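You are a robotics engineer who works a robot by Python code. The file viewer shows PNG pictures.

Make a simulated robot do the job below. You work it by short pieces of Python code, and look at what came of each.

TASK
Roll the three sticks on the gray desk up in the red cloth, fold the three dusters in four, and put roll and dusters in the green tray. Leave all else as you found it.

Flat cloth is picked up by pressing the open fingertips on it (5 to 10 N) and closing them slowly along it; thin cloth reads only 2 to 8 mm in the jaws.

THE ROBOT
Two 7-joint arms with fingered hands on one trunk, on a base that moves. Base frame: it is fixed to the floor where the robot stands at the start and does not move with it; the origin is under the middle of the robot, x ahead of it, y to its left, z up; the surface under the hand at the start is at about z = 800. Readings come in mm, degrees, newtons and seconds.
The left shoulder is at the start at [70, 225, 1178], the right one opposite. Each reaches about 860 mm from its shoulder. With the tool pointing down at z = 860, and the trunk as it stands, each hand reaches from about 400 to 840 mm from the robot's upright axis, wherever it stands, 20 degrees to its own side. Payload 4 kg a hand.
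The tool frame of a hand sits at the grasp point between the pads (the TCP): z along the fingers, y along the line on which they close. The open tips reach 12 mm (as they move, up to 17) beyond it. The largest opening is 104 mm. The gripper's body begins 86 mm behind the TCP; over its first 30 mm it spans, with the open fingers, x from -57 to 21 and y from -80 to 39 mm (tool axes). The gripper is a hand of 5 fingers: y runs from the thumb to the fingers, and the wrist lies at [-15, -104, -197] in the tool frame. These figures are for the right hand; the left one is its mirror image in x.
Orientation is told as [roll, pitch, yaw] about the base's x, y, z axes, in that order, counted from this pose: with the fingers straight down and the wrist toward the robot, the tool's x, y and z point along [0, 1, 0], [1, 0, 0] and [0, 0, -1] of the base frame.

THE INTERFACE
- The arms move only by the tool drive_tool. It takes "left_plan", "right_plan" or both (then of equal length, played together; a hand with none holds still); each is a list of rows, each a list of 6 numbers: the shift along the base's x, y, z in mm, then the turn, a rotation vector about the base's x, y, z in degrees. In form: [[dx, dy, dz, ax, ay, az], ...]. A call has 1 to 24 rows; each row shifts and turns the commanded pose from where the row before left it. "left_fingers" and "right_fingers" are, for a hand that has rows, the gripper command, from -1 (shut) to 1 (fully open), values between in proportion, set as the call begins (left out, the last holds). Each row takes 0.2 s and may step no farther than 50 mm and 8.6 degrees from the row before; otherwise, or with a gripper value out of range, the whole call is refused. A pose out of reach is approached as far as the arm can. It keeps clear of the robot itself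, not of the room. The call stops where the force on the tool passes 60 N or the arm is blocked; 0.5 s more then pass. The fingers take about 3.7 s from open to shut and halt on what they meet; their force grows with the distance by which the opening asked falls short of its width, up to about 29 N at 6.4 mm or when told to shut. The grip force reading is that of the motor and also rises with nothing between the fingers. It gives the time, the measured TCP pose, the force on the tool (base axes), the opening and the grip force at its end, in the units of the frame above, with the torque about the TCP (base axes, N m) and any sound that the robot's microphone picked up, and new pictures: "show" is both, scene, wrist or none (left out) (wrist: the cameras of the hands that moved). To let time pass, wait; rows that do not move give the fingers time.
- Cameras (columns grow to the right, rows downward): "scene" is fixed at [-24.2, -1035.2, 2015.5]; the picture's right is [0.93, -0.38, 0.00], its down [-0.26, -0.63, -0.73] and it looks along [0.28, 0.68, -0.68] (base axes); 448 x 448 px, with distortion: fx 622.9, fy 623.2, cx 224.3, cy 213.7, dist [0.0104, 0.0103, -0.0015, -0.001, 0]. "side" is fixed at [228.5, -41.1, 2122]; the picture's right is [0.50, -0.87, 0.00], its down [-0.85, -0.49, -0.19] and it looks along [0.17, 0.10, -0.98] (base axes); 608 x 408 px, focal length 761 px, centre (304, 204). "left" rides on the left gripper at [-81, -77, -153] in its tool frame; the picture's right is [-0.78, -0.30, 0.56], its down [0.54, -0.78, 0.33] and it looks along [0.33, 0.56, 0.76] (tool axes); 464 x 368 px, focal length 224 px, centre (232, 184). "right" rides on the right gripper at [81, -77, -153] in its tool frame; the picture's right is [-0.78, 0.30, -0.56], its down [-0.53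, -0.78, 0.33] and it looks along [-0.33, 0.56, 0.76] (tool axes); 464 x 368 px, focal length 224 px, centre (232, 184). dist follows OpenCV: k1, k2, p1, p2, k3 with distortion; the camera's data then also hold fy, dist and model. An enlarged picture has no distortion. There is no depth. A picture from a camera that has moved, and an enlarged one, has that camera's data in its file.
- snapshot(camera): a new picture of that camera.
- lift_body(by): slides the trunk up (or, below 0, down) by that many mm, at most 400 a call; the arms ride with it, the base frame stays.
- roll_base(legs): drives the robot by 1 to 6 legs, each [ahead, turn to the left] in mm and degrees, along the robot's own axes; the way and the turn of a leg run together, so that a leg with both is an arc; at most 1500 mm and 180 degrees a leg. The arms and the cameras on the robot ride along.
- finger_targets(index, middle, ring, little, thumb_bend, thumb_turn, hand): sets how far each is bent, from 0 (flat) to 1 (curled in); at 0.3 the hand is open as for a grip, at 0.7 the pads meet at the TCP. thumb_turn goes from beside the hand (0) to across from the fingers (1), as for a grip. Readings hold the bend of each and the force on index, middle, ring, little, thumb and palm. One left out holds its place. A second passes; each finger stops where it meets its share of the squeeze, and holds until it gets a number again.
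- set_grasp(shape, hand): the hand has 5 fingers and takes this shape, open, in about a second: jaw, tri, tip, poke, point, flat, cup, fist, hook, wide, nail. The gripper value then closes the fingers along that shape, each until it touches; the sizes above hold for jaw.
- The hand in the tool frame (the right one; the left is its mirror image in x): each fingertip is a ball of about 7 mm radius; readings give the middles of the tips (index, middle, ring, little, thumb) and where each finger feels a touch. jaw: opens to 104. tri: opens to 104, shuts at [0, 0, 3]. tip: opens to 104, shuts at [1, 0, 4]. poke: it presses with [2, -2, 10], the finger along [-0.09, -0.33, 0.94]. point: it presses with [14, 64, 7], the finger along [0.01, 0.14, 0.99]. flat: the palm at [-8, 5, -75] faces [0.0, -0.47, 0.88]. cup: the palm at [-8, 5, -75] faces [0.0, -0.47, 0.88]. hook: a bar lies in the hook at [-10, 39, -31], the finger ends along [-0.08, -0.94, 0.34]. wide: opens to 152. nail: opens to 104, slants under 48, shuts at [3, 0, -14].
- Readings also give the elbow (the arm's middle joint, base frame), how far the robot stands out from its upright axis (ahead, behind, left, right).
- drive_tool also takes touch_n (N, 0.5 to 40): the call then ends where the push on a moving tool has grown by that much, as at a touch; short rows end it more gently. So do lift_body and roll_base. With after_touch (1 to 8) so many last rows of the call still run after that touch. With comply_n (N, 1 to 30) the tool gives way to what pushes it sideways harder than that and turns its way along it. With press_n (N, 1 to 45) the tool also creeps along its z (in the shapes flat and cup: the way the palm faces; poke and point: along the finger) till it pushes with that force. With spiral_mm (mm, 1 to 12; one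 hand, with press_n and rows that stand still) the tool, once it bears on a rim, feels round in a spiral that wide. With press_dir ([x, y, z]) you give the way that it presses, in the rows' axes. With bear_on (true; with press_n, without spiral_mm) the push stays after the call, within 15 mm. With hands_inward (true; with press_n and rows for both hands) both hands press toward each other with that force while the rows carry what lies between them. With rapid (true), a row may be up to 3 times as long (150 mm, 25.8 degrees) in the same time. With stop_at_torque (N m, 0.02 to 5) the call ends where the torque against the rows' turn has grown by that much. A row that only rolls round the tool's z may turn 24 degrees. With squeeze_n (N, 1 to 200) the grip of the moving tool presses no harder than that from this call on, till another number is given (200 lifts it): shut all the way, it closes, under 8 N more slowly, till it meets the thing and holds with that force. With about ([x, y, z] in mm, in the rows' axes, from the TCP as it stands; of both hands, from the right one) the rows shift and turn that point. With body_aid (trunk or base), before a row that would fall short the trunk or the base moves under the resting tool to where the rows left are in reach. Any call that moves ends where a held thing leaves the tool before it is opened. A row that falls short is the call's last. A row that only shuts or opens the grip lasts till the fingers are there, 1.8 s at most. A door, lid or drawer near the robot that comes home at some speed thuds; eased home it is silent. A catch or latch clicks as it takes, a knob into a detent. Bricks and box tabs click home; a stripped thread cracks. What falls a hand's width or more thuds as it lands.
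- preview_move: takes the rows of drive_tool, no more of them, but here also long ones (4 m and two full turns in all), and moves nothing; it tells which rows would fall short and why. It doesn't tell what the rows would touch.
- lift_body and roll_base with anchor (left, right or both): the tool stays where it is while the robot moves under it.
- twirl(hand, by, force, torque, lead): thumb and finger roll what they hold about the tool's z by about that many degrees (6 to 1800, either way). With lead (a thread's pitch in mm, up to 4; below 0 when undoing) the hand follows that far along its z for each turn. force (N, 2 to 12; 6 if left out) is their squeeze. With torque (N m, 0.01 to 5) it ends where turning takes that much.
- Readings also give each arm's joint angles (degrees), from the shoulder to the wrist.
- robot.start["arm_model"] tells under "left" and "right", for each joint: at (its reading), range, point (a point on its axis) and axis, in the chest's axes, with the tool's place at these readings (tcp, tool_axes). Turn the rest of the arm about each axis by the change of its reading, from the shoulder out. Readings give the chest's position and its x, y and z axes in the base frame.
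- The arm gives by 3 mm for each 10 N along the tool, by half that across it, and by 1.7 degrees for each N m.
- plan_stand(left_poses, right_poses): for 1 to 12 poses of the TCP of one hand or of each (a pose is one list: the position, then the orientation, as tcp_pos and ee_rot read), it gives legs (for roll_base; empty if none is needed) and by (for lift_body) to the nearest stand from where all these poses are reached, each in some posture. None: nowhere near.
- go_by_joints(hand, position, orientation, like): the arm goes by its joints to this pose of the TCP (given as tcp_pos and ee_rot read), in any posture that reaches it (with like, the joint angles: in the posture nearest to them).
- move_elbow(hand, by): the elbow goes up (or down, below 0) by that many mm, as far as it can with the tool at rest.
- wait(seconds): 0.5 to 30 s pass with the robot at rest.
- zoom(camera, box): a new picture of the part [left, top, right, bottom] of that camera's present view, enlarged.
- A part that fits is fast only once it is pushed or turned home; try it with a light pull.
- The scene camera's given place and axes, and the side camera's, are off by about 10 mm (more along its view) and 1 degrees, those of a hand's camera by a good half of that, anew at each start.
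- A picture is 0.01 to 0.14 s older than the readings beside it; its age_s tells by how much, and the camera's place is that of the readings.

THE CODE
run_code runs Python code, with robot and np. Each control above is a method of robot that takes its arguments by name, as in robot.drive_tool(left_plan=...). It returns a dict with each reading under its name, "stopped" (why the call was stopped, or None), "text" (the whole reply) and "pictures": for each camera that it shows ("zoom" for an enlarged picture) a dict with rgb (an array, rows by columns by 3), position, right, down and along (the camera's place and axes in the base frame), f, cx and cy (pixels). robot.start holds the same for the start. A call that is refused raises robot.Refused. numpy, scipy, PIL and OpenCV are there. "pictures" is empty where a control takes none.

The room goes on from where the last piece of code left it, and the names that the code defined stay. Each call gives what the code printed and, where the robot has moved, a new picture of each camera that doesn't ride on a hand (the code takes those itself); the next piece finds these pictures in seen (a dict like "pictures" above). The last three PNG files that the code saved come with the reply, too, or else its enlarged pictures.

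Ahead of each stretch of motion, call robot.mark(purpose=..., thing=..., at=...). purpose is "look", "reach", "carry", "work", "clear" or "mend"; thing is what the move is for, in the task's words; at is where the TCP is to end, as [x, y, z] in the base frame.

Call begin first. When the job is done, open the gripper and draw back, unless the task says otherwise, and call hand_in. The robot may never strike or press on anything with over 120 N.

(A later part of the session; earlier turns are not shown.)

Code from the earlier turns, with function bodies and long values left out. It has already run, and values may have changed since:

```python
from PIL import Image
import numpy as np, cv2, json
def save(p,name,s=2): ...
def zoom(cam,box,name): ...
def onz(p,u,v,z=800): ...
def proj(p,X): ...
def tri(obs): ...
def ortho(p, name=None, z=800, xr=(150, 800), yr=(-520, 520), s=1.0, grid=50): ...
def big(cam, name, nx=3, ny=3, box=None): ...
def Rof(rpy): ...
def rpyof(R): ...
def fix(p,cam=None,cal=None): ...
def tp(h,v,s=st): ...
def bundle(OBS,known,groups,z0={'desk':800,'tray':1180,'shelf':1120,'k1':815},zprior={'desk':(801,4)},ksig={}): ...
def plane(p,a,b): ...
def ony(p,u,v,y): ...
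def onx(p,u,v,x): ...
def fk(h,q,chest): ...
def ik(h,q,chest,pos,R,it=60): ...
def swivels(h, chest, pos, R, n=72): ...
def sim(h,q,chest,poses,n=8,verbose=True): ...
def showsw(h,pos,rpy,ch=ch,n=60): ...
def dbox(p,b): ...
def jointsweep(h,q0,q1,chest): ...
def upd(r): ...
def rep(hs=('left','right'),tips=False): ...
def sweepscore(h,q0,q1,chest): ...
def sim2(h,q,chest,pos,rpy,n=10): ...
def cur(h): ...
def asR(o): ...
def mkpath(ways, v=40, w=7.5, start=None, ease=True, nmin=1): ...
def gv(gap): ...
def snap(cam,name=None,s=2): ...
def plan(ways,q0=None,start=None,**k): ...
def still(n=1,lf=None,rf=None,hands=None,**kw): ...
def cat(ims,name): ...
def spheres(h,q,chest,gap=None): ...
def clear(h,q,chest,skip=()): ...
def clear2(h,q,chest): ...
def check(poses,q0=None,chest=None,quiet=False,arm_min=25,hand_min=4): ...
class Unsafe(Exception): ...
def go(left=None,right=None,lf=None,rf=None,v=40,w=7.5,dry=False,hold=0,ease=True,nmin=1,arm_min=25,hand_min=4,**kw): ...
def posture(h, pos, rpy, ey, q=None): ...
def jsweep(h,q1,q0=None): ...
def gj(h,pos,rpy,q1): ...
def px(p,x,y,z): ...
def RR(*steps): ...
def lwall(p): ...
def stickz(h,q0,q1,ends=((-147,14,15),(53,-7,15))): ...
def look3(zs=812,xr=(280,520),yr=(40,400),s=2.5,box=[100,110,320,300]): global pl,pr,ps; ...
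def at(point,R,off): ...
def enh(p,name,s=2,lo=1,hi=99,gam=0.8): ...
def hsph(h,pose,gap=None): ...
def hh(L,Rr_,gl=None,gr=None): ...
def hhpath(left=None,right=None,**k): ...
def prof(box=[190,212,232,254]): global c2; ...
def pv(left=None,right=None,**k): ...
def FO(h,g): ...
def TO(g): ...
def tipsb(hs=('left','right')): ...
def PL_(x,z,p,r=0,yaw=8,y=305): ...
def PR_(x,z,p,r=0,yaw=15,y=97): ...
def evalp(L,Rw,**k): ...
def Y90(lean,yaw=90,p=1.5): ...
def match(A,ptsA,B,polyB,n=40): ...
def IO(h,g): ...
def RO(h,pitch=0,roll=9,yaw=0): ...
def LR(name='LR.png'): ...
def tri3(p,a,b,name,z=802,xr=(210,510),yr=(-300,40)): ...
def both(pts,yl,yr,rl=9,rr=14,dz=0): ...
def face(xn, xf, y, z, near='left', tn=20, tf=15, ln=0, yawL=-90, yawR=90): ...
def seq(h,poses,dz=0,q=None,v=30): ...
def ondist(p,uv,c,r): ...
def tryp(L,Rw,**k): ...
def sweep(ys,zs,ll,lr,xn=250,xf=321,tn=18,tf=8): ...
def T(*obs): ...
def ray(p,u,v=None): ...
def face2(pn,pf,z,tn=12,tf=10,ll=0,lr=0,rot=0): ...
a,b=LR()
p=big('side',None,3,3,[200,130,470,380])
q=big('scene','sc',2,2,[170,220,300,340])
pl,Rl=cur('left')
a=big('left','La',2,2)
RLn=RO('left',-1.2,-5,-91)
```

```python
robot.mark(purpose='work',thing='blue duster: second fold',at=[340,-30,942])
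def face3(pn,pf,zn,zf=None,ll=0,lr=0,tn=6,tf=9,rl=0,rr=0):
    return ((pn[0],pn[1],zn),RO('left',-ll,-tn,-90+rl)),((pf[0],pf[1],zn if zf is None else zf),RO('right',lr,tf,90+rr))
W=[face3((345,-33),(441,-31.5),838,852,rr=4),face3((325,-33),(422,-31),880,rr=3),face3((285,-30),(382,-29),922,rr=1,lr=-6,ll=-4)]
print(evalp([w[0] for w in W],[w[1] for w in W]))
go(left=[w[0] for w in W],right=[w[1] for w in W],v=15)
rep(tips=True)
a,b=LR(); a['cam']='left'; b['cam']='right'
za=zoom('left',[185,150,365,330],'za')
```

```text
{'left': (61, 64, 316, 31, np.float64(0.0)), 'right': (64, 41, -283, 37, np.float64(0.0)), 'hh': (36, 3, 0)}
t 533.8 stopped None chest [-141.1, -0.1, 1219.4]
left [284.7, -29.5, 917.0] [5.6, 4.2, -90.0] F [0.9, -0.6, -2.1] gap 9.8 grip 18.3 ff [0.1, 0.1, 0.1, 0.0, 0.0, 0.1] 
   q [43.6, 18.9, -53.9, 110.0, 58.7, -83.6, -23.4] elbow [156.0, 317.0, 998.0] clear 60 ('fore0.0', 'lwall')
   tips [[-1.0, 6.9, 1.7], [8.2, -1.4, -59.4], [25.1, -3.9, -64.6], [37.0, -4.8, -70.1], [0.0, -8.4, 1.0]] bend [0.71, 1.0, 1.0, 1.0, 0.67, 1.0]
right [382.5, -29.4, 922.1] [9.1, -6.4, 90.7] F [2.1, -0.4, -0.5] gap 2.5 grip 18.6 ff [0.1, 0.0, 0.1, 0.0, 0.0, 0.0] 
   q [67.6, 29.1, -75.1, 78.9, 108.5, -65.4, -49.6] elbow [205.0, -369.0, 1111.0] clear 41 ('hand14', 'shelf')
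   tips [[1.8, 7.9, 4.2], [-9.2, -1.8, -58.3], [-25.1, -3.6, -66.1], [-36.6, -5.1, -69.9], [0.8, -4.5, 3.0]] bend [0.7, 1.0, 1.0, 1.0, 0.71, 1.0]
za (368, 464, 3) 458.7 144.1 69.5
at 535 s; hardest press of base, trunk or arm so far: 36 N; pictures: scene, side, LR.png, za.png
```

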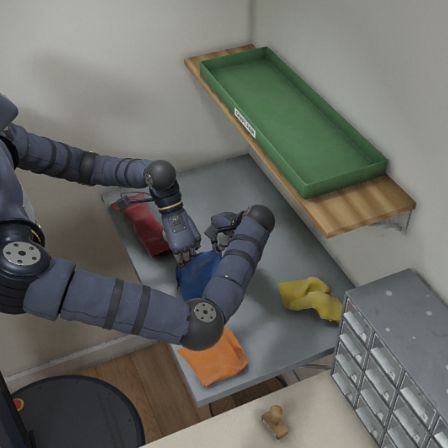

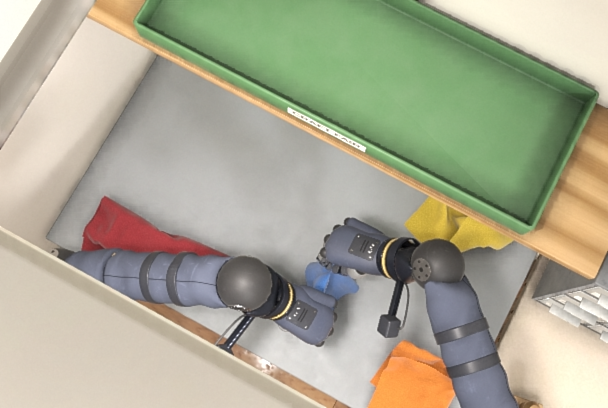

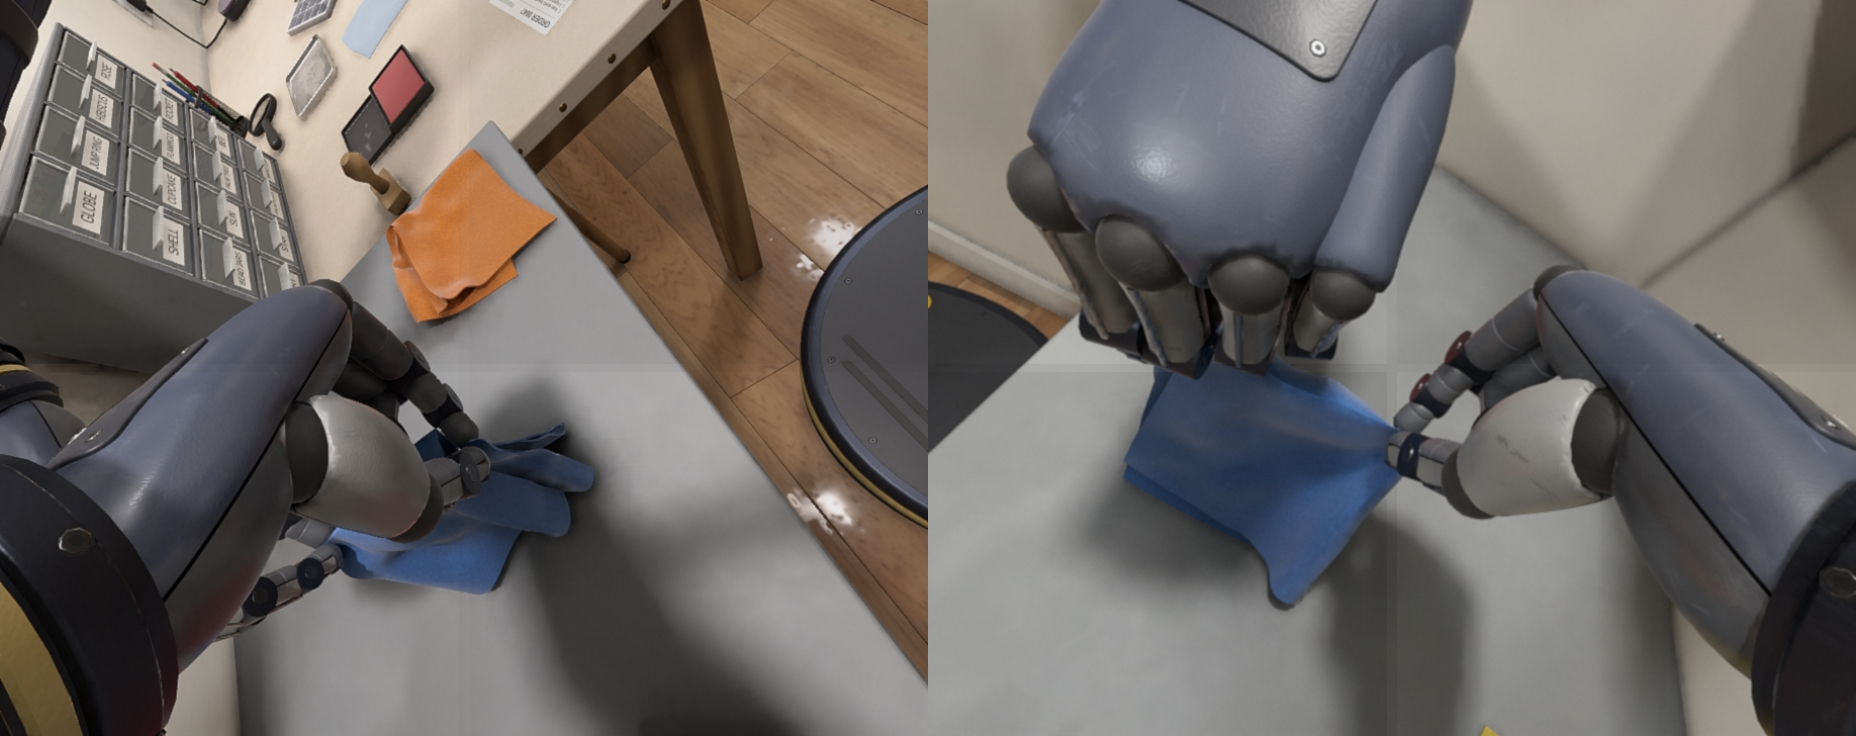

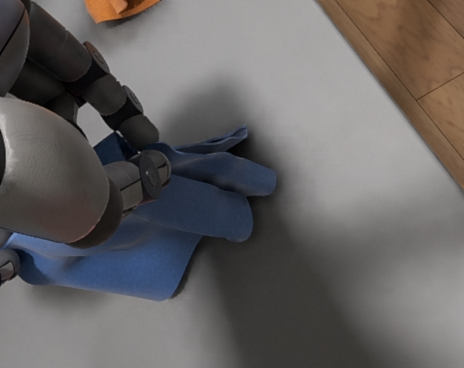

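```python
def sw3(pts,xn=218,xf=315):
    W=[face3((xn,y),(xf,y),z,ll=ll,lr=lr) for y,z,ll,lr in pts]; return [w[0] for w in W],[w[1] for w in W]
W0=face3((245,-8),(342,-8),945,ll=-6,lr=-14)
L,Rw=sw3([(12,940,-10,-22)])
L=[W0[0]]+L; Rw=[W0[1]]+Rw
L2,R2=sw3([(4,916,-12,-26),(-28,896,-12,-27),(-58,874,-11,-27),(-92,849,-10,-26),(-120,829,-10,-24),(-135,821,-10,-22)])
print(evalp(L+L2,Rw+R2),tryp(L,Rw)); seq('left',L+L2); seq('right',Rw+R2)
```

```text
{'left': (32, 62, 345, 18, np.float64(0.0)), 'right': (88, 38, -380, 40, np.float64(0.0)), 'hh': (41, 8, 11)} every row is in reach
   left [245  -8 945] q [ 44.  22. -53. 121.  60. -90. -16.] elb [ 153.  333. 1002.] err 0.0 mg 23 arm 44 ('fore0.0', 'lwall') hand 163 ('hand10', 'desk')
   left [218  12 940] q [ 43.  24. -55. 126.  58. -94. -13.] elb [ 147.  344. 1002.] err 0.0 mg 18 arm 33 ('fore0.0', 'lwall') hand 181 ('hand10', 'desk')
   left [218   4 916] q [ 42.  23. -58. 124.  54. -93. -13.] elb [144. 336. 995.] err 0.0 mg 20 arm 41 ('fore0.0', 'lwall') hand 158 ('hand10', 'desk')
   left [218 -28 896] q [ 41.  18. -62. 119.  50. -91. -13.] elb [146. 309. 986.] err 0.0 mg 22 arm 54 ('fore0.0', 'lwall') hand 138 ('hand10', 'desk')
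   left [218 -58 874] q [ 40.  14. -65. 114.  46. -87. -13.] elb [143. 288. 976.] err 0.0 mg 26 arm 78 ('fore0.0', 'lwall') hand 115 ('hand10', 'desk')
   left [218 -92 849] q [ 39.  10. -67. 108.  43. -83. -14.] elb [139. 263. 968.] err 0.0 mg 30 arm 101 ('fore0.0', 'lwall') hand 90 ('hand10', 'desk')
   left [ 218 -120  829] q [ 38.   6. -69. 102.  40. -80. -14.] elb [137. 239. 963.] err 0.0 mg 29 arm 117 ('fore0.0', 'desk') hand 70 ('hand10', 'desk')
   left [ 218 -135  821] q [ 38.   3. -70.  99.  39. -79. -15.] elb [136. 226. 962.] err 0.0 mg 26 arm 116 ('fore0.0', 'desk') hand 62 ('hand10', 'desk')
   right [342  -8 945] q [ 64.  34. -73.  91. 110. -59. -46.] elb [ 187. -393. 1100.] err 0.0 mg 51 arm 86 ('fore0.8', 'shelf') hand 48 ('hand14', 'shelf')
   right [315  12 940] q [ 58.  35. -70.  96. 112. -52. -50.] elb [ 169. -401. 1076.] err 0.0 mg 48 arm 127 ('fore0.8', 'shelf') hand 89 ('hand14', 'shelf')
   right [315   4 916] q [ 52.  36. -68.  93. 116. -52. -59.] elb [ 153. -405. 1056.] err 0.0 mg 48 arm 164 ('fore0.8', 'shelf') hand 129 ('hand10', 'desk')
   right [315 -28 896] q [ 49.  39. -66.  91. 120. -54. -66.] elb [ 135. -420. 1049.] err 0.0 mg 44 arm 171 ('fore0.8', 'shelf') hand 108 ('hand10', 'desk')
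   right [315 -58 874] q [ 46.  41. -64.  89. 122. -57. -72.] elb [ 120. -430. 1044.] err 0.0 mg 42 arm 162 ('fore0.8', 'desk') hand 86 ('hand10', 'desk')
   right [315 -92 849] q [ 43.  43. -63.  85. 124. -60. -78.] elb [ 108. -439. 1042.] err 0.0 mg 40 arm 145 ('fore0.8', 'desk') hand 62 ('hand10', 'desk')
   right [ 315 -120  829] q [ 42.  45. -63.  83. 124. -62. -81.] elb [ 102. -445. 1043.] err 0.0 mg 40 arm 135 ('fore0.8', 'desk') hand 44 ('hand10', 'desk')
   right [ 315 -135  821] q [ 43.  46. -64.  82. 123. -62. -81.] elb [ 100. -449. 1046.] err 0.0 mg 41 arm 135 ('fore0.8', 'desk') hand 38 ('hand10', 'desk')
at 535 s; hardest press of base, trunk or arm so far: 36 N; pictures: scene, side
```

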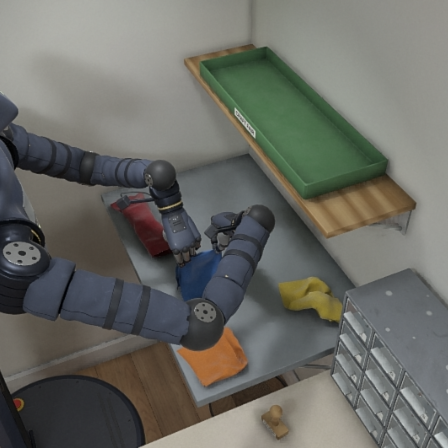

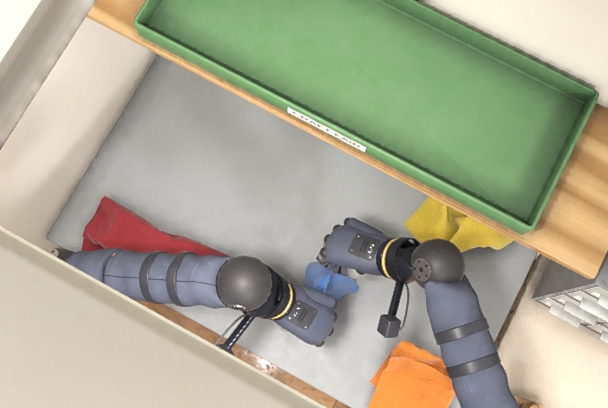

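```python
W0=face3((250,-14),(347,-14),945,ll=-10,lr=-14)
L,Rw=sw3([(6,940,-16,-22)]); L=[W0[0]]+L; Rw=[W0[1]]+Rw
print(evalp(L,Rw))
go(left=L,right=Rw,v=18,w=5)
rep()
a,b=LR(); a['cam']='left'; b['cam']='right'
za=zoom('left',[185,150,365,330],'za'); za['cam']='left'
q=big('scene','sc',2,2,[130,210,270,350]); q['cam']='scene'
```

```text
{'left': (57, 170, 320, 16, np.float64(0.0)), 'right': (86, 46, -380, 48, np.float64(0.0)), 'hh': (41, 8, 11)}
t 536.8 stopped None chest [-141.3, -0.1, 1218.4]
left [217.6, 6.5, 940.4] [6.1, 15.8, -90.1] F [0.4, -0.3, -1.1] gap 9.4 grip 17.8 ff [0.1, 0.0, 0.0, 0.0, 0.0, 0.0] 
   q [46.8, 20.0, -58.5, 124.0, 57.1, -99.0, -9.7] elbow [166.0, 322.0, 1009.9] clear 55 ('fore0.0', 'lwall')
right [315.4, 6.2, 940.2] [8.6, -21.9, 90.3] F [2.3, -0.6, 1.5] gap 2.2 grip 17.8 ff [0.0, 0.0, 0.1, 0.0, 0.0, 0.0] 
   q [58.0, 36.3, -70.2, 96.1, 112.9, -52.7, -50.5] elbow [167.0, -405.0, 1077.0] clear 107 ('hand14', 'shelf')
za (368, 464, 3) 458.7 144.1 69.5
at 539 s; hardest press of base, trunk or arm so far: 36 N; pictures: scene, side, LR.png, za.png, sc.png
```

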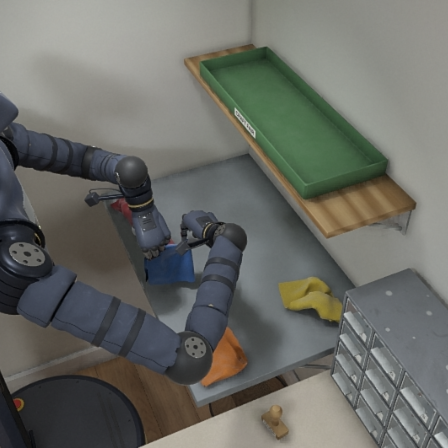

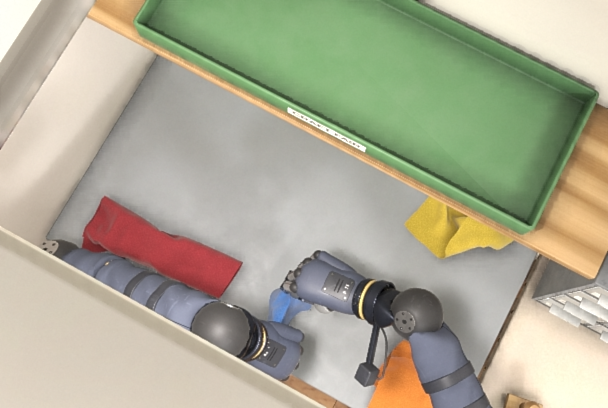

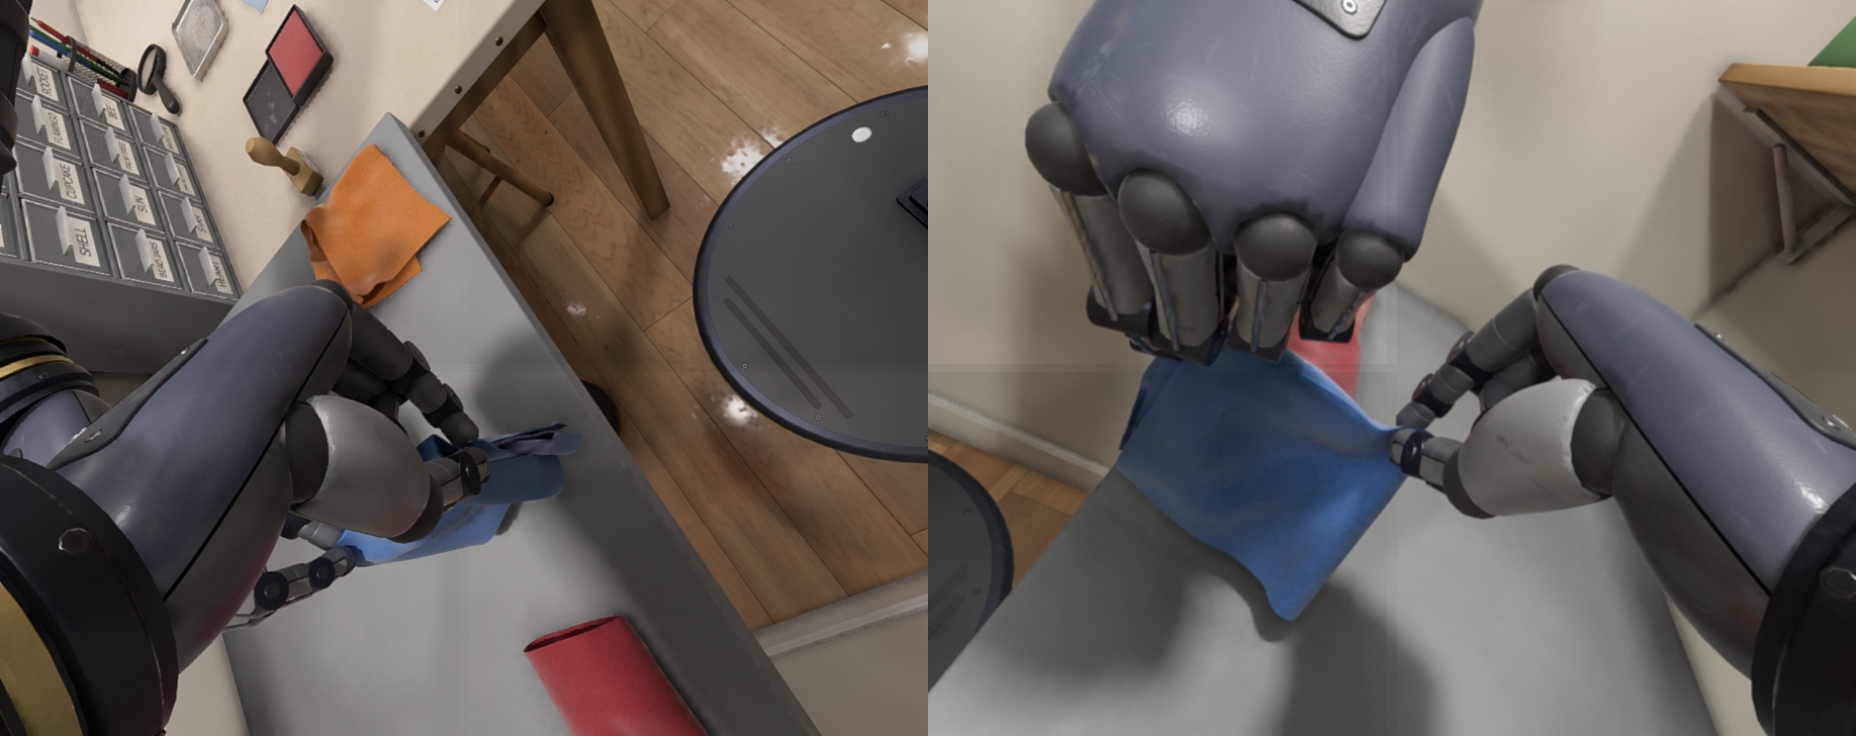

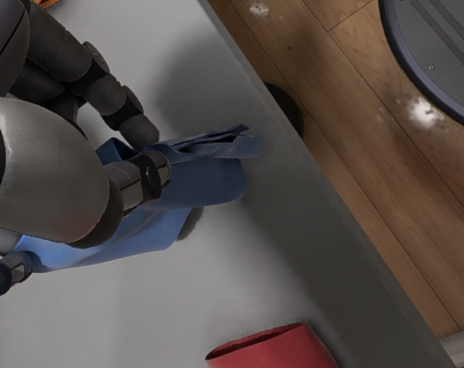

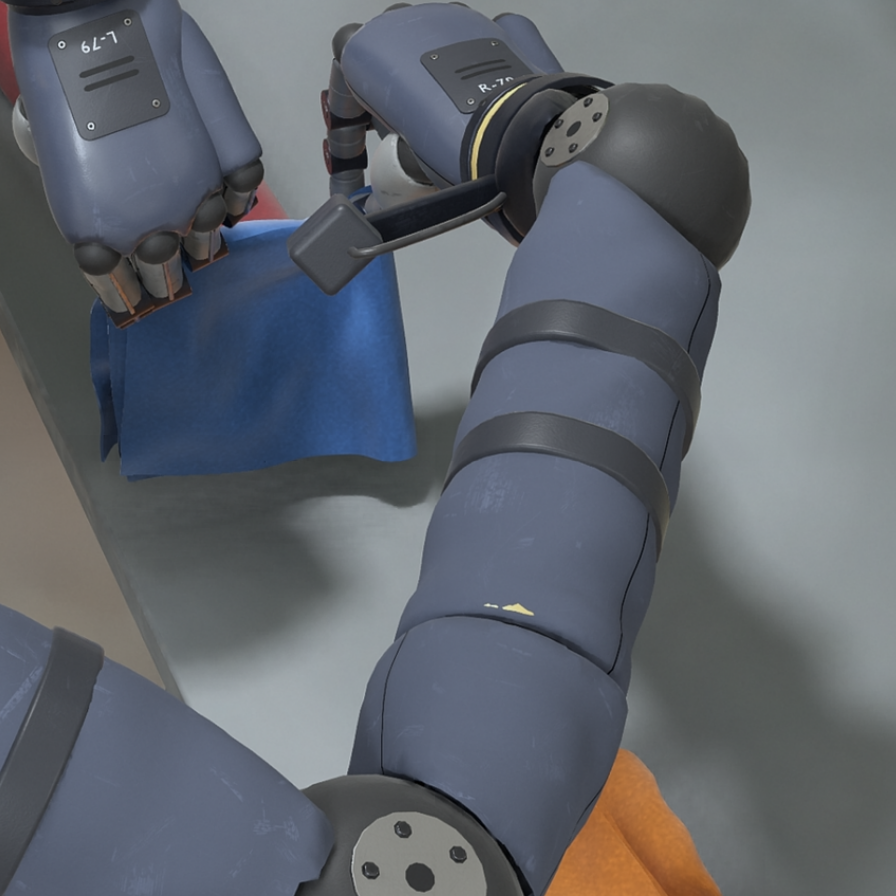

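```python
L2,R2=sw3([(0,918,-17,-26),(-28,897,-16,-27),(-58,874,-14,-27),(-92,849,-13,-26),(-120,830,-12,-24),(-135,822,-12,-22)],xn=219,xf=316)
R2[-1]=(np.array(R2[-1][0])+[0,0,1],R2[-1][1])
print(evalp(L2,R2),tryp(L2,R2))
go(left=L2,right=R2,v=15,w=4.5)
rep(); tipsb(['left','right'])
a,b=LR(); a['cam']='left'; b['cam']='right'
```

```text
{'left': (59, 64, 318, 18, np.float64(0.0)), 'right': (136, 40, -407, 40, np.float64(0.0)), 'hh': (41, 8, 11)} every row is in reach
t 542.4 stopped None chest [-141.4, 0.0, 1218.6]
left [219.2, -136.0, 821.5] [5.9, 12.1, -90.0] F [-0.8, 0.8, -0.3] gap 9.4 grip 18.4 ff [0.0, 0.0, 0.0, 0.0, 0.1, 0.0] 
   q [39.8, 2.5, -71.9, 97.5, 39.8, -80.0, -13.2] elbow [145.0, 220.0, 969.0] clear 150 ('upper', 'lwall')
right [315.9, -134.9, 822.3] [9.2, -21.9, 90.0] F [1.2, 1.6, 1.6] gap 2.7 grip 18.5 ff [0.1, 0.1, 0.0, 0.0, 0.0, 0.0] 
   q [43.3, 45.8, -64.5, 81.8, 123.2, -62.3, -80.8] elbow [101.0, -449.0, 1048.0] clear 121 ('hand14', 'cab')
left [[217.8, -142.7, 818.2], [221.3, -147.2, 880.4], [237.5, -146.2, 887.7], [248.8, -146.7, 894.4], [219.3, -127.6, 822.3]]
right [[314.3, -124.8, 822.5], [334.3, -157.5, 873.7], [351.2, -161.1, 877.8], [363.2, -163.2, 879.0], [315.6, -137.9, 819.9]]
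at 542 s; hardest press of base, trunk or arm so far: 36 N; pictures: scene, side, LR.png
```

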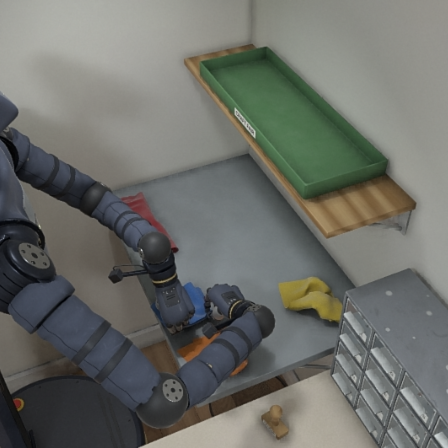

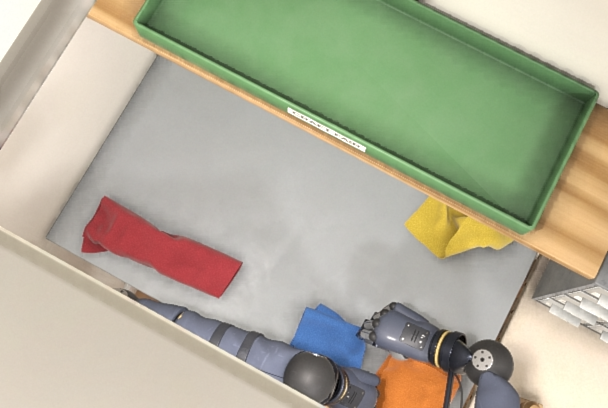

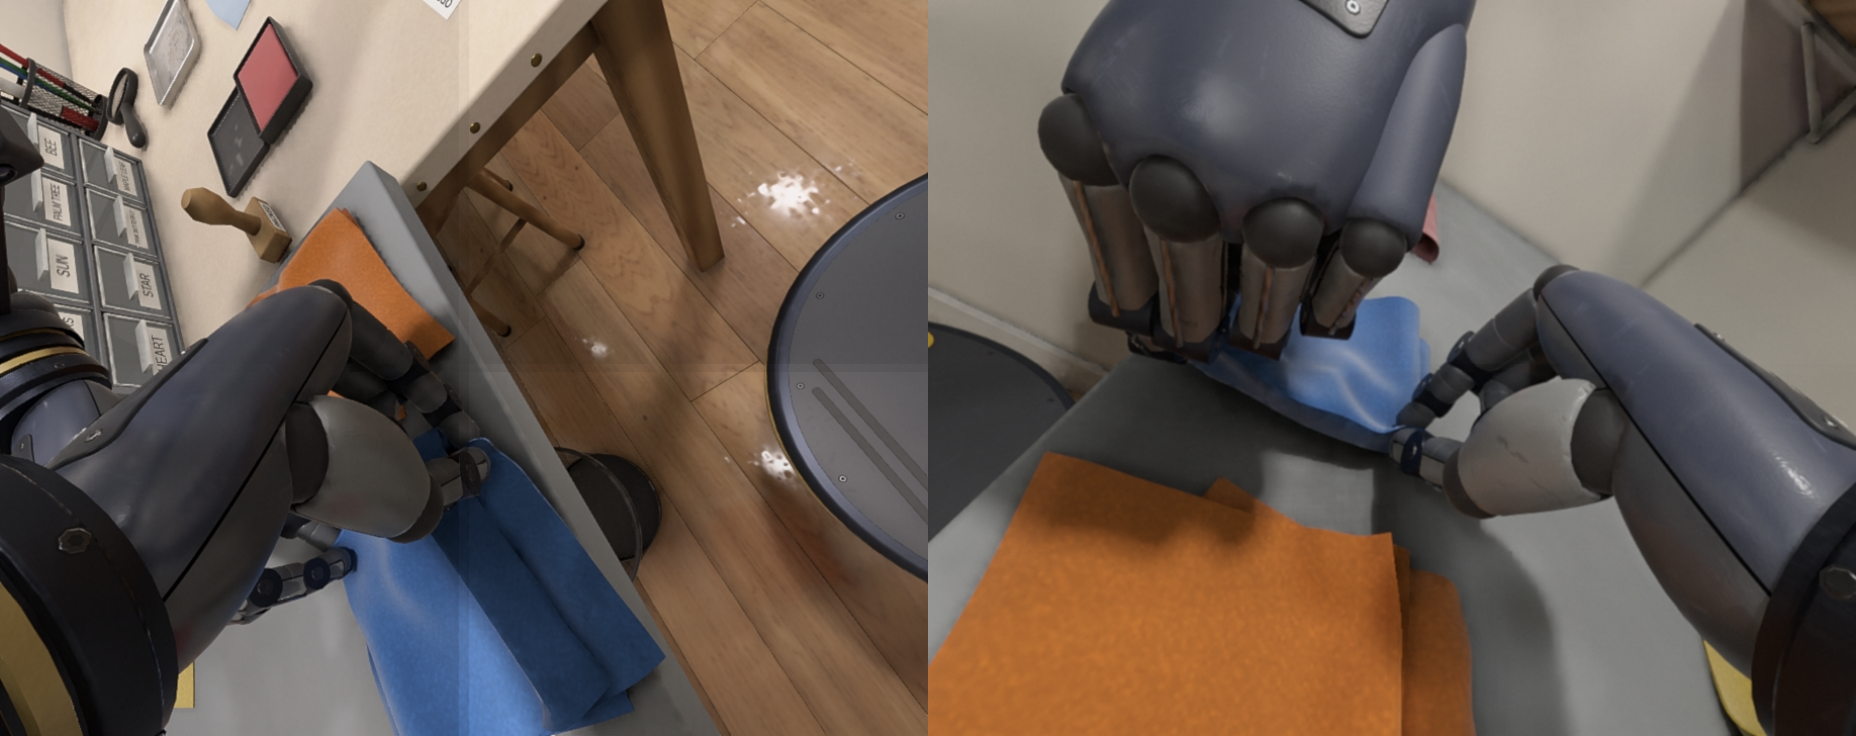

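```python
robot.mark(purpose='clear',thing='blue duster',at=[340,-200,905])
pl,Rl=cur('left'); pr,Rr_=cur('right')
go(left=[(pl+[-4,-6,3],Rl)],right=[(pr+[0,-8,5],Rr_)],lf=gv(26),rf=gv(26),v=4,ease=False,nmin=4)
L=[(pl+[-6,-8,34],Rl),((240,-95,900),RO('left',5,-3,-68)),((300,-50,915),RO('left',-4,0,-35))]
Rw=[(pr+[0,-14,36],Rr_),((335,-200,900),RO('right',-14,9,70)),((350,-255,915),RO('right',-8,9,40))]
print(evalp(L,Rw))
go(left=L,right=Rw,v=34)
rep()
a,b=LR(); a['cam']='left'; b['cam']='right'
p=big('side',None,2,2,[250,270,400,408]); p['cam']='side'
ims=[np.asarray(ortho(fix(k),None,z=807,xr=(190,370),yr=(-170,30),s=3,grid=25)) for k in (p,a,b)]
Image.fromarray(np.hstack(ims)).save('o7.png')
q=big('scene','sc',2,2,[140,260,250,370]); q['cam']='scene'
```

```text
{'left': (97, 89, 279, 24, np.float64(0.0)), 'right': (160, 66, -461, 34, np.float64(0.0)), 'hh': (38, 8, 7)}
t 546.0 stopped None chest [-141.4, 0.0, 1219.3]
left [300.5, -50.0, 915.1] [0.1, -4.0, -35.2] F [-1.5, -2.2, -0.4] gap 24.3 grip 0.0 ff [0.1, 0.1, 0.0, 0.0, 0.1, 0.0] 
   q [31.7, 12.0, -53.1, 118.3, 16.7, -87.9, 28.7] elbow [110.0, 278.0, 948.0] clear 98 ('fore0.0', 'lwall')
right [349.6, -254.1, 915.8] [9.2, -8.2, 40.0] F [1.2, 0.4, 1.6] gap 28.9 grip 0.1 ff [0.0, 0.0, 0.1, 0.1, 0.0, 0.1] 
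   q [50.9, 73.1, -67.5, 109.6, 92.5, -35.6, -12.2] elbow [21.0, -535.0, 1154.0] clear 127 ('hand8', 'cab')
at 546 s; hardest press of base, trunk or arm so far: 36 N; pictures: scene, side, LR.png, o7.png, sc.png
```

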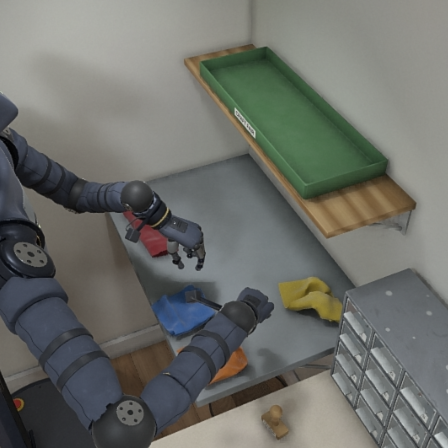

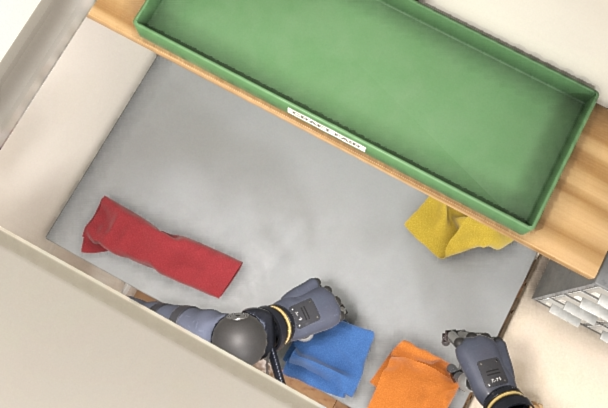

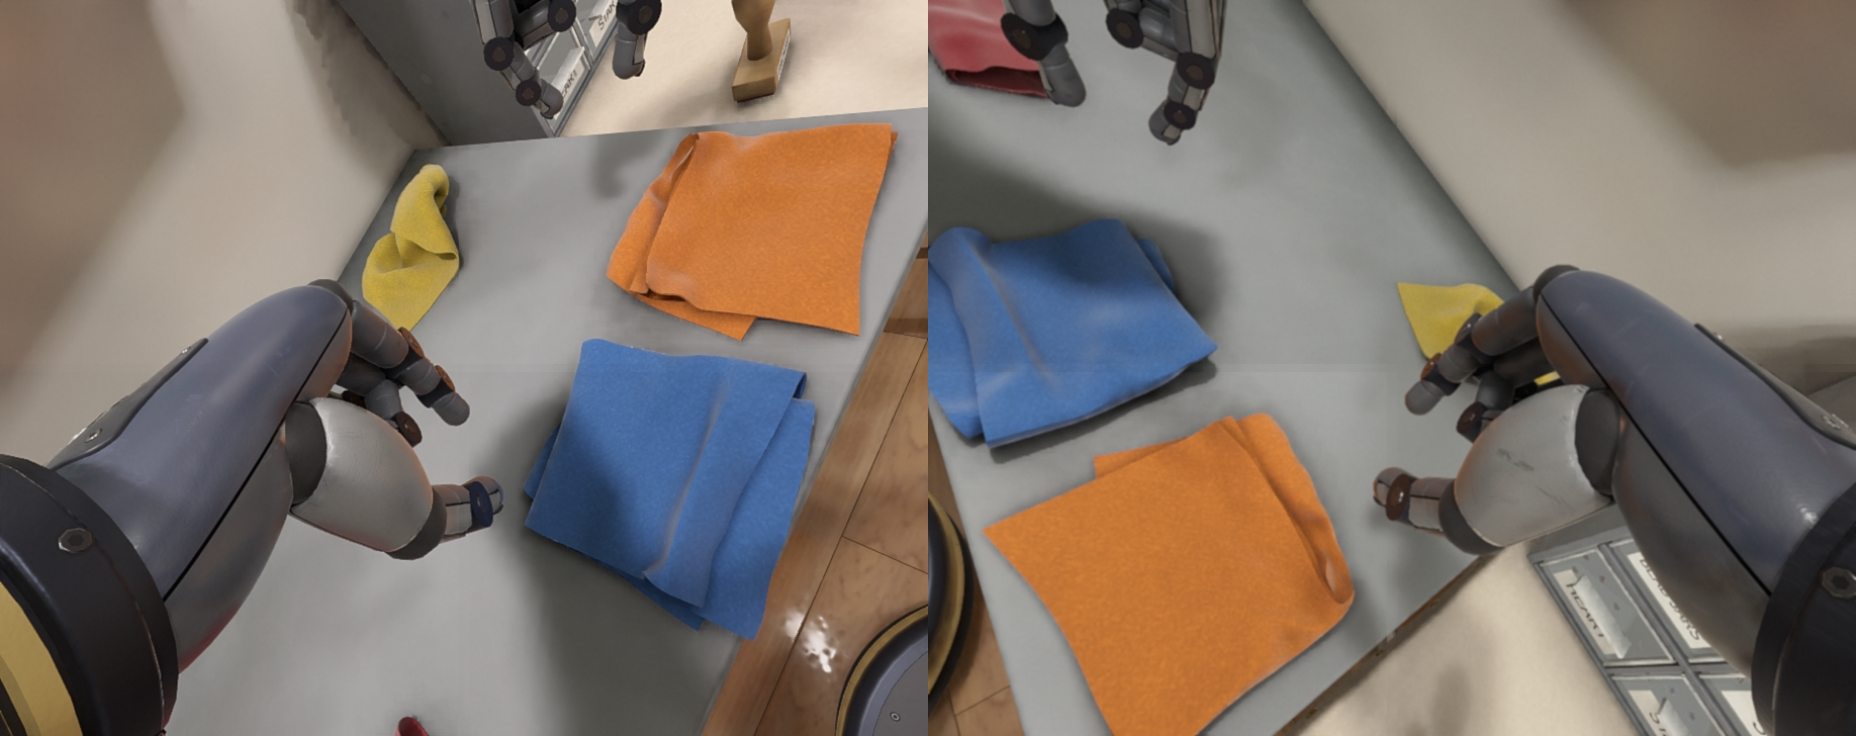

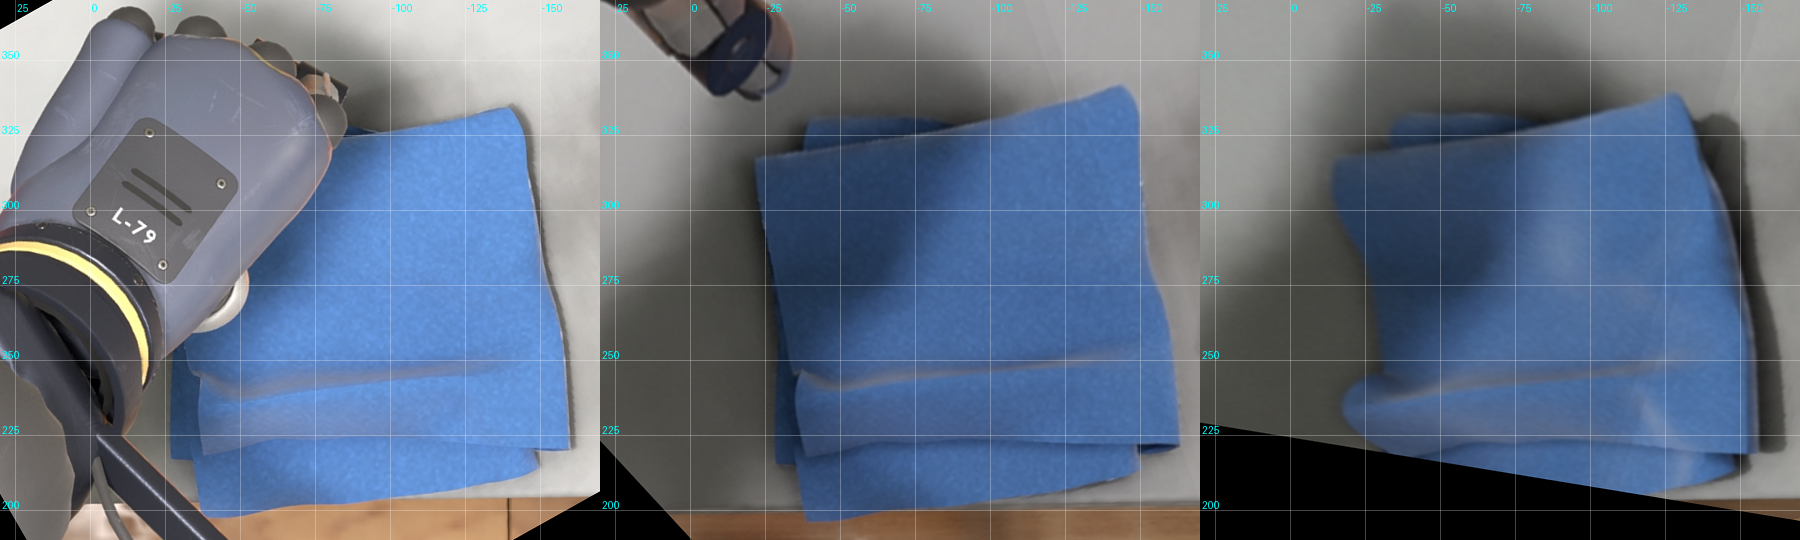

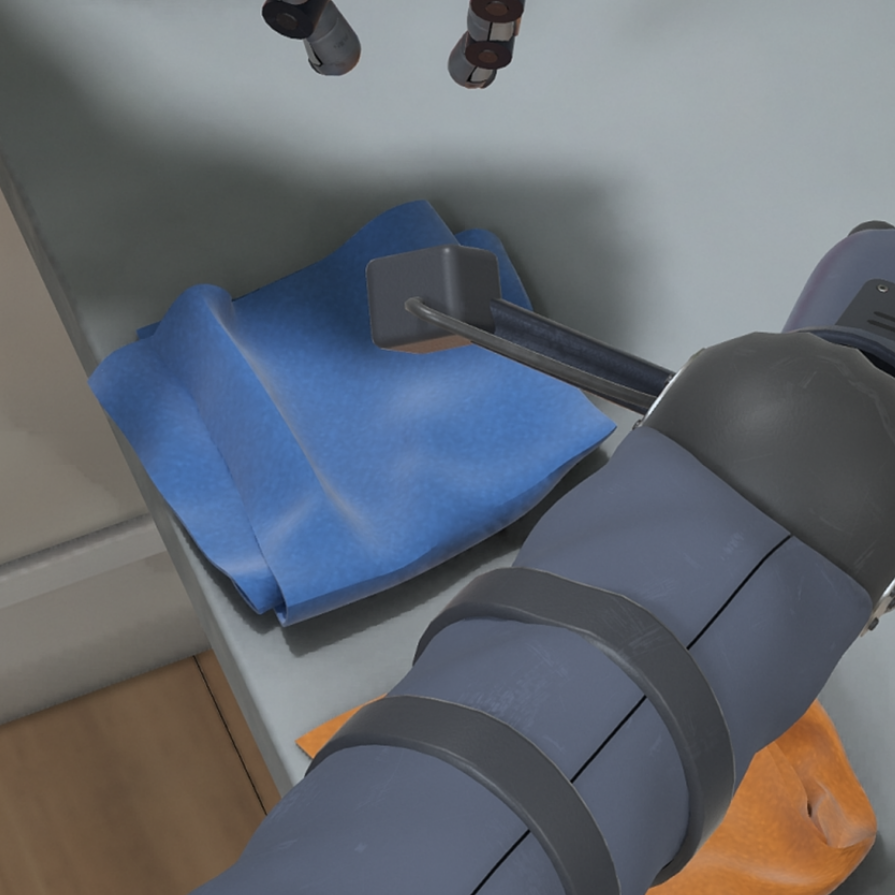

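```python
z2=zoom('side',[395,180,525,270],'z2'); z2['cam']='side'
z1=big('scene','z1',2,2,[272,262,352,332]); z1['cam']='scene'
ortho(fix(z2),'o11.png',z=802,xr=(490,600),yr=(-280,-80),s=5,grid=10)
```

```text
z2 (408, 608, 3) 3451.4 -403.2 108.8
at 546 s; hardest press of base, trunk or arm so far: 36 N; pictures: z2.png, z1.png, o11.png
```

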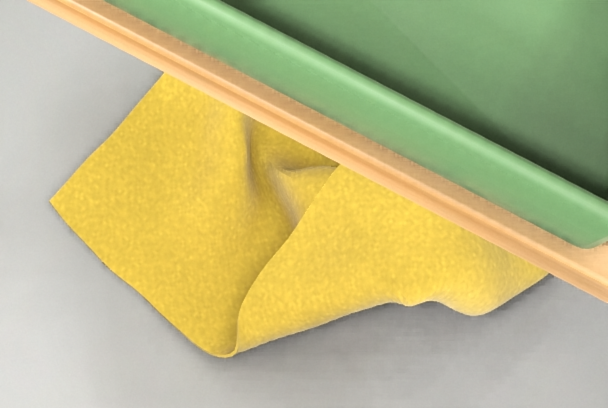

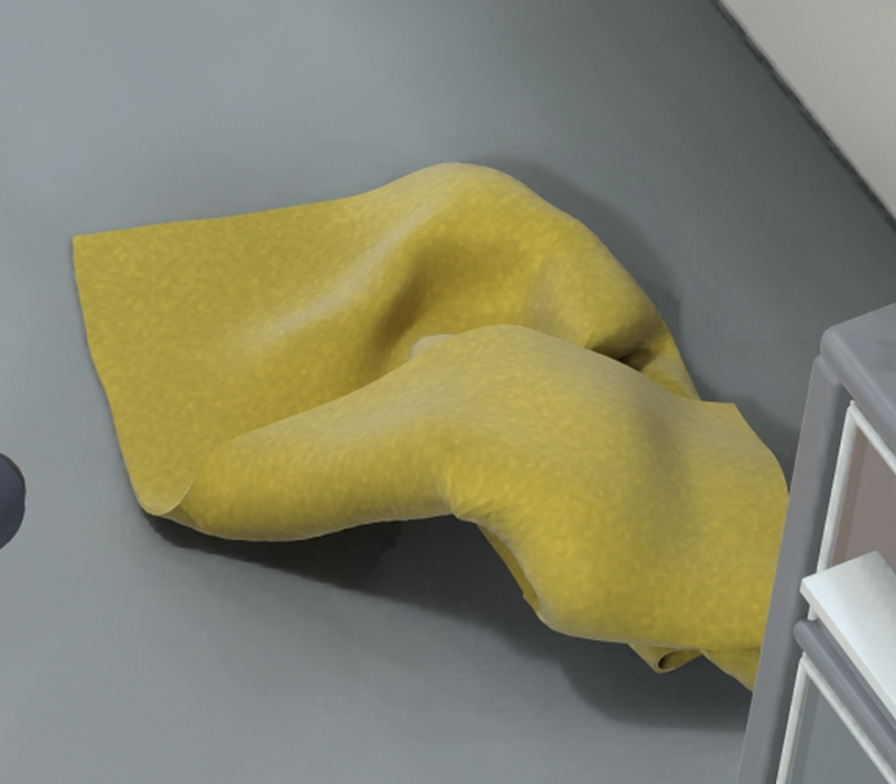

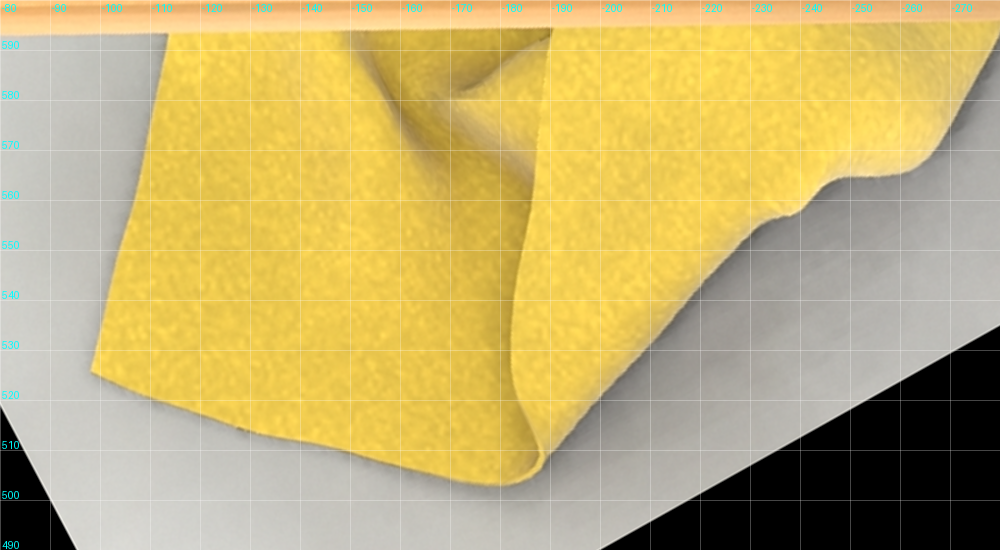

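```python
RgL=RO('left',-0.7,20,-14); tc=np.array([543.5,-117.5])
L=[((440,-85,905),RO('left',-4,12,-20)),((tc[0]-8,tc[1]+2,858),RgL),((tc[0],tc[1],830),RgL)]
print(evalp(L,[cur('right')]*3),tryp(L,None)); seq('left',L+[((tc[0],tc[1],810),RgL)]); print(tryp(L+[((tc[0],tc[1],808),RgL)],None))
```

```text
{'left': (105, 62, 271, 11, np.float64(0.0)), 'right': (242, 128, -535, 34, np.float64(0.0)), 'hh': (110, 15, 7)} every row is in reach
   left [440 -85 905] q [ 40.   1. -44.  87.  20. -73.  32.] elb [151. 219. 975.] err 0.0 mg 24 arm 104 ('fore0.0', 'lwall') hand 113 ('hand14', 'shelf')
   left [ 536. -116.  858.] q [ 51. -10. -38.  47.  27. -53.  26.] elb [ 190.  157. 1030.] err 0.0 mg 13 arm 115 ('fore0.8', 'shelf') hand 88 ('hand14', 'shelf')
   left [ 544. -118.  830.] q [ 53. -12. -38.  38.  29. -46.  22.] elb [ 193.  144. 1039.] err 0.0 mg 11 arm 127 ('fore0.8', 'shelf') hand 62 ('hand10', 'desk')
   left [ 544. -118.  810.] q [ 53. -13. -37.  32.  30. -42.  20.] elb [ 193.  138. 1041.] err 0.0 mg 10 arm 140 ('fore0.8', 'shelf') hand 42 ('hand10', 'desk')
every row is in reach
at 546 s; hardest press of base, trunk or arm so far: 36 N; pictures: scene, side
```

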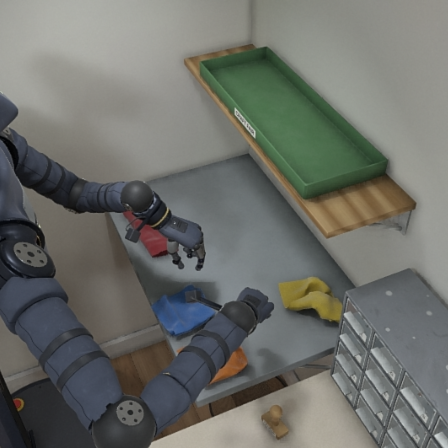

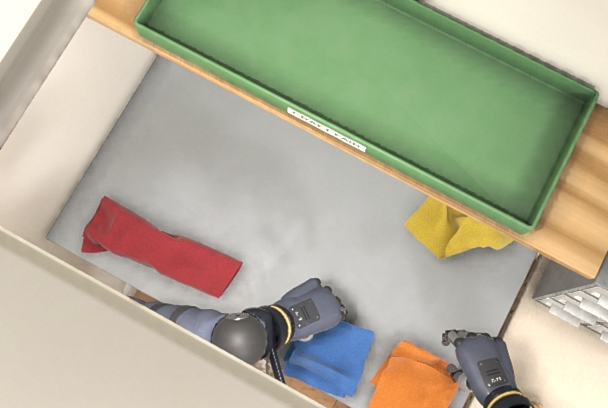

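```python
robot.mark(purpose='reach',thing='yellow duster: corner',at=[544,-118,813])
tc=np.array([544.5,-117.5])
L=[((440,-85,905),RO('left',-4,12,-20)),((tc[0]-8,tc[1]+2,858),RgL),((tc[0],tc[1],830),RgL),((tc[0],tc[1],817.5),RgL)]
go(left=L,lf=gv(28),v=30)
rep(['left']); tipsb(['left'])
za=zoom('left',[180,150,320,290],'za')
still(6,hands=['left'],press_n=7,press_dir=[0,0,-1])
rep(['left']); tipsb(['left'])
still(6,lf=-1,squeeze_n=18,press_n=7,press_dir=[0,0,-1])
rep(['left'],tips=True); tipsb(['left'])
za2=zoom('left',[180,150,320,290],'za2')
zc=zoom('scene',[265,260,325,320],'zc')
```

```text
t 548.6 stopped None chest [-141.3, -0.2, 1218.7]
left [544.3, -117.7, 818.1] [-20.1, -0.7, -14.0] F [-0.7, -0.6, -0.2] gap 25.1 grip 0.1 ff [0.1, 0.0, 0.0, 0.1, 0.0, 0.1] 
   q [59.6, -7.4, -64.2, 34.5, 49.1, -38.3, 31.3] elbow [213.0, 164.0, 1062.0] clear 97 ('hand8', 'bwall')
left [[564.0, -125.1, 815.4], [545.5, -92.7, 858.8], [547.3, -75.3, 861.8], [549.4, -62.3, 863.6], [522.4, -113.3, 815.2]]
za (368, 464, 3) 589.8 184.7 89.4
{'left_mean force': [-0.91, 0.89, 3.88], 'left_touch': [None, None, None, None, [4.8, -24.9, 11.7]], 'right_mean force': [1.28, -0.26, 1.81], 'hardest press of base, trunk or arm so far': '36 N', 'stops so far': 2}
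t 549.9 stopped None chest [-142.7, 0.3, 1218.7]
left [544.1, -117.9, 813.0] [-20.2, -0.7, -14.0] F [-1.5, 1.6, 6.9] gap 25.9 grip 0.1 ff [0.0, 0.1, 0.0, 0.1, 3.4, 0.1] 
   q [59.5, -8.5, -63.6, 32.0, 49.9, -37.2, 29.4] elbow [212.0, 158.0, 1062.0] clear 97 ('hand8', 'bwall')
left [[563.8, -125.3, 810.3], [545.3, -92.8, 853.6], [547.1, -75.4, 856.6], [549.2, -62.4, 858.4], [522.2, -115.3, 810.6]]
{'left_mean force': [-3.1, 0.33, 6.56], 'right_mean force': [1.27, -0.42, 1.76], 'hardest press of base, trunk or arm so far': '36 N', 'stops so far': 2}
t 552.4 stopped None chest [-142.7, 0.0, 1218.7]
left [543.6, -119.6, 813.1] [-20.3, -0.8, -14.0] F [-2.9, -0.5, 6.5] gap 0.0 grip 17.8 ff [0.0, 0.1, 0.1, 0.0, 0.0, 0.0] 
   q [59.4, -8.4, -63.7, 32.3, 49.7, -37.0, 29.7] elbow [212.0, 159.0, 1062.0] clear 98 ('hand8', 'bwall')
   tips [[-2.2, 2.5, 4.0], [8.8, -3.1, -53.7], [25.2, -6.4, -62.3], [36.3, -6.7, -67.8], [-2.0, -5.8, 3.8]] bend [0.7, 0.98, 1.0, 1.0, 0.7, 1.0]
left [[545.2, -123.6, 810.1], [546.5, -92.6, 860.4], [547.7, -74.0, 862.7], [550.3, -61.9, 864.0], [537.2, -121.3, 810.1]]
za2 (368, 464, 3) 589.8 184.7 89.4
zc (448, 448, 3) 4647.8 -304.2 -345.7
at 554 s; hardest press of base, trunk or arm so far: 36 N; pictures: scene, side, za.png, za2.png, zc.png
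```

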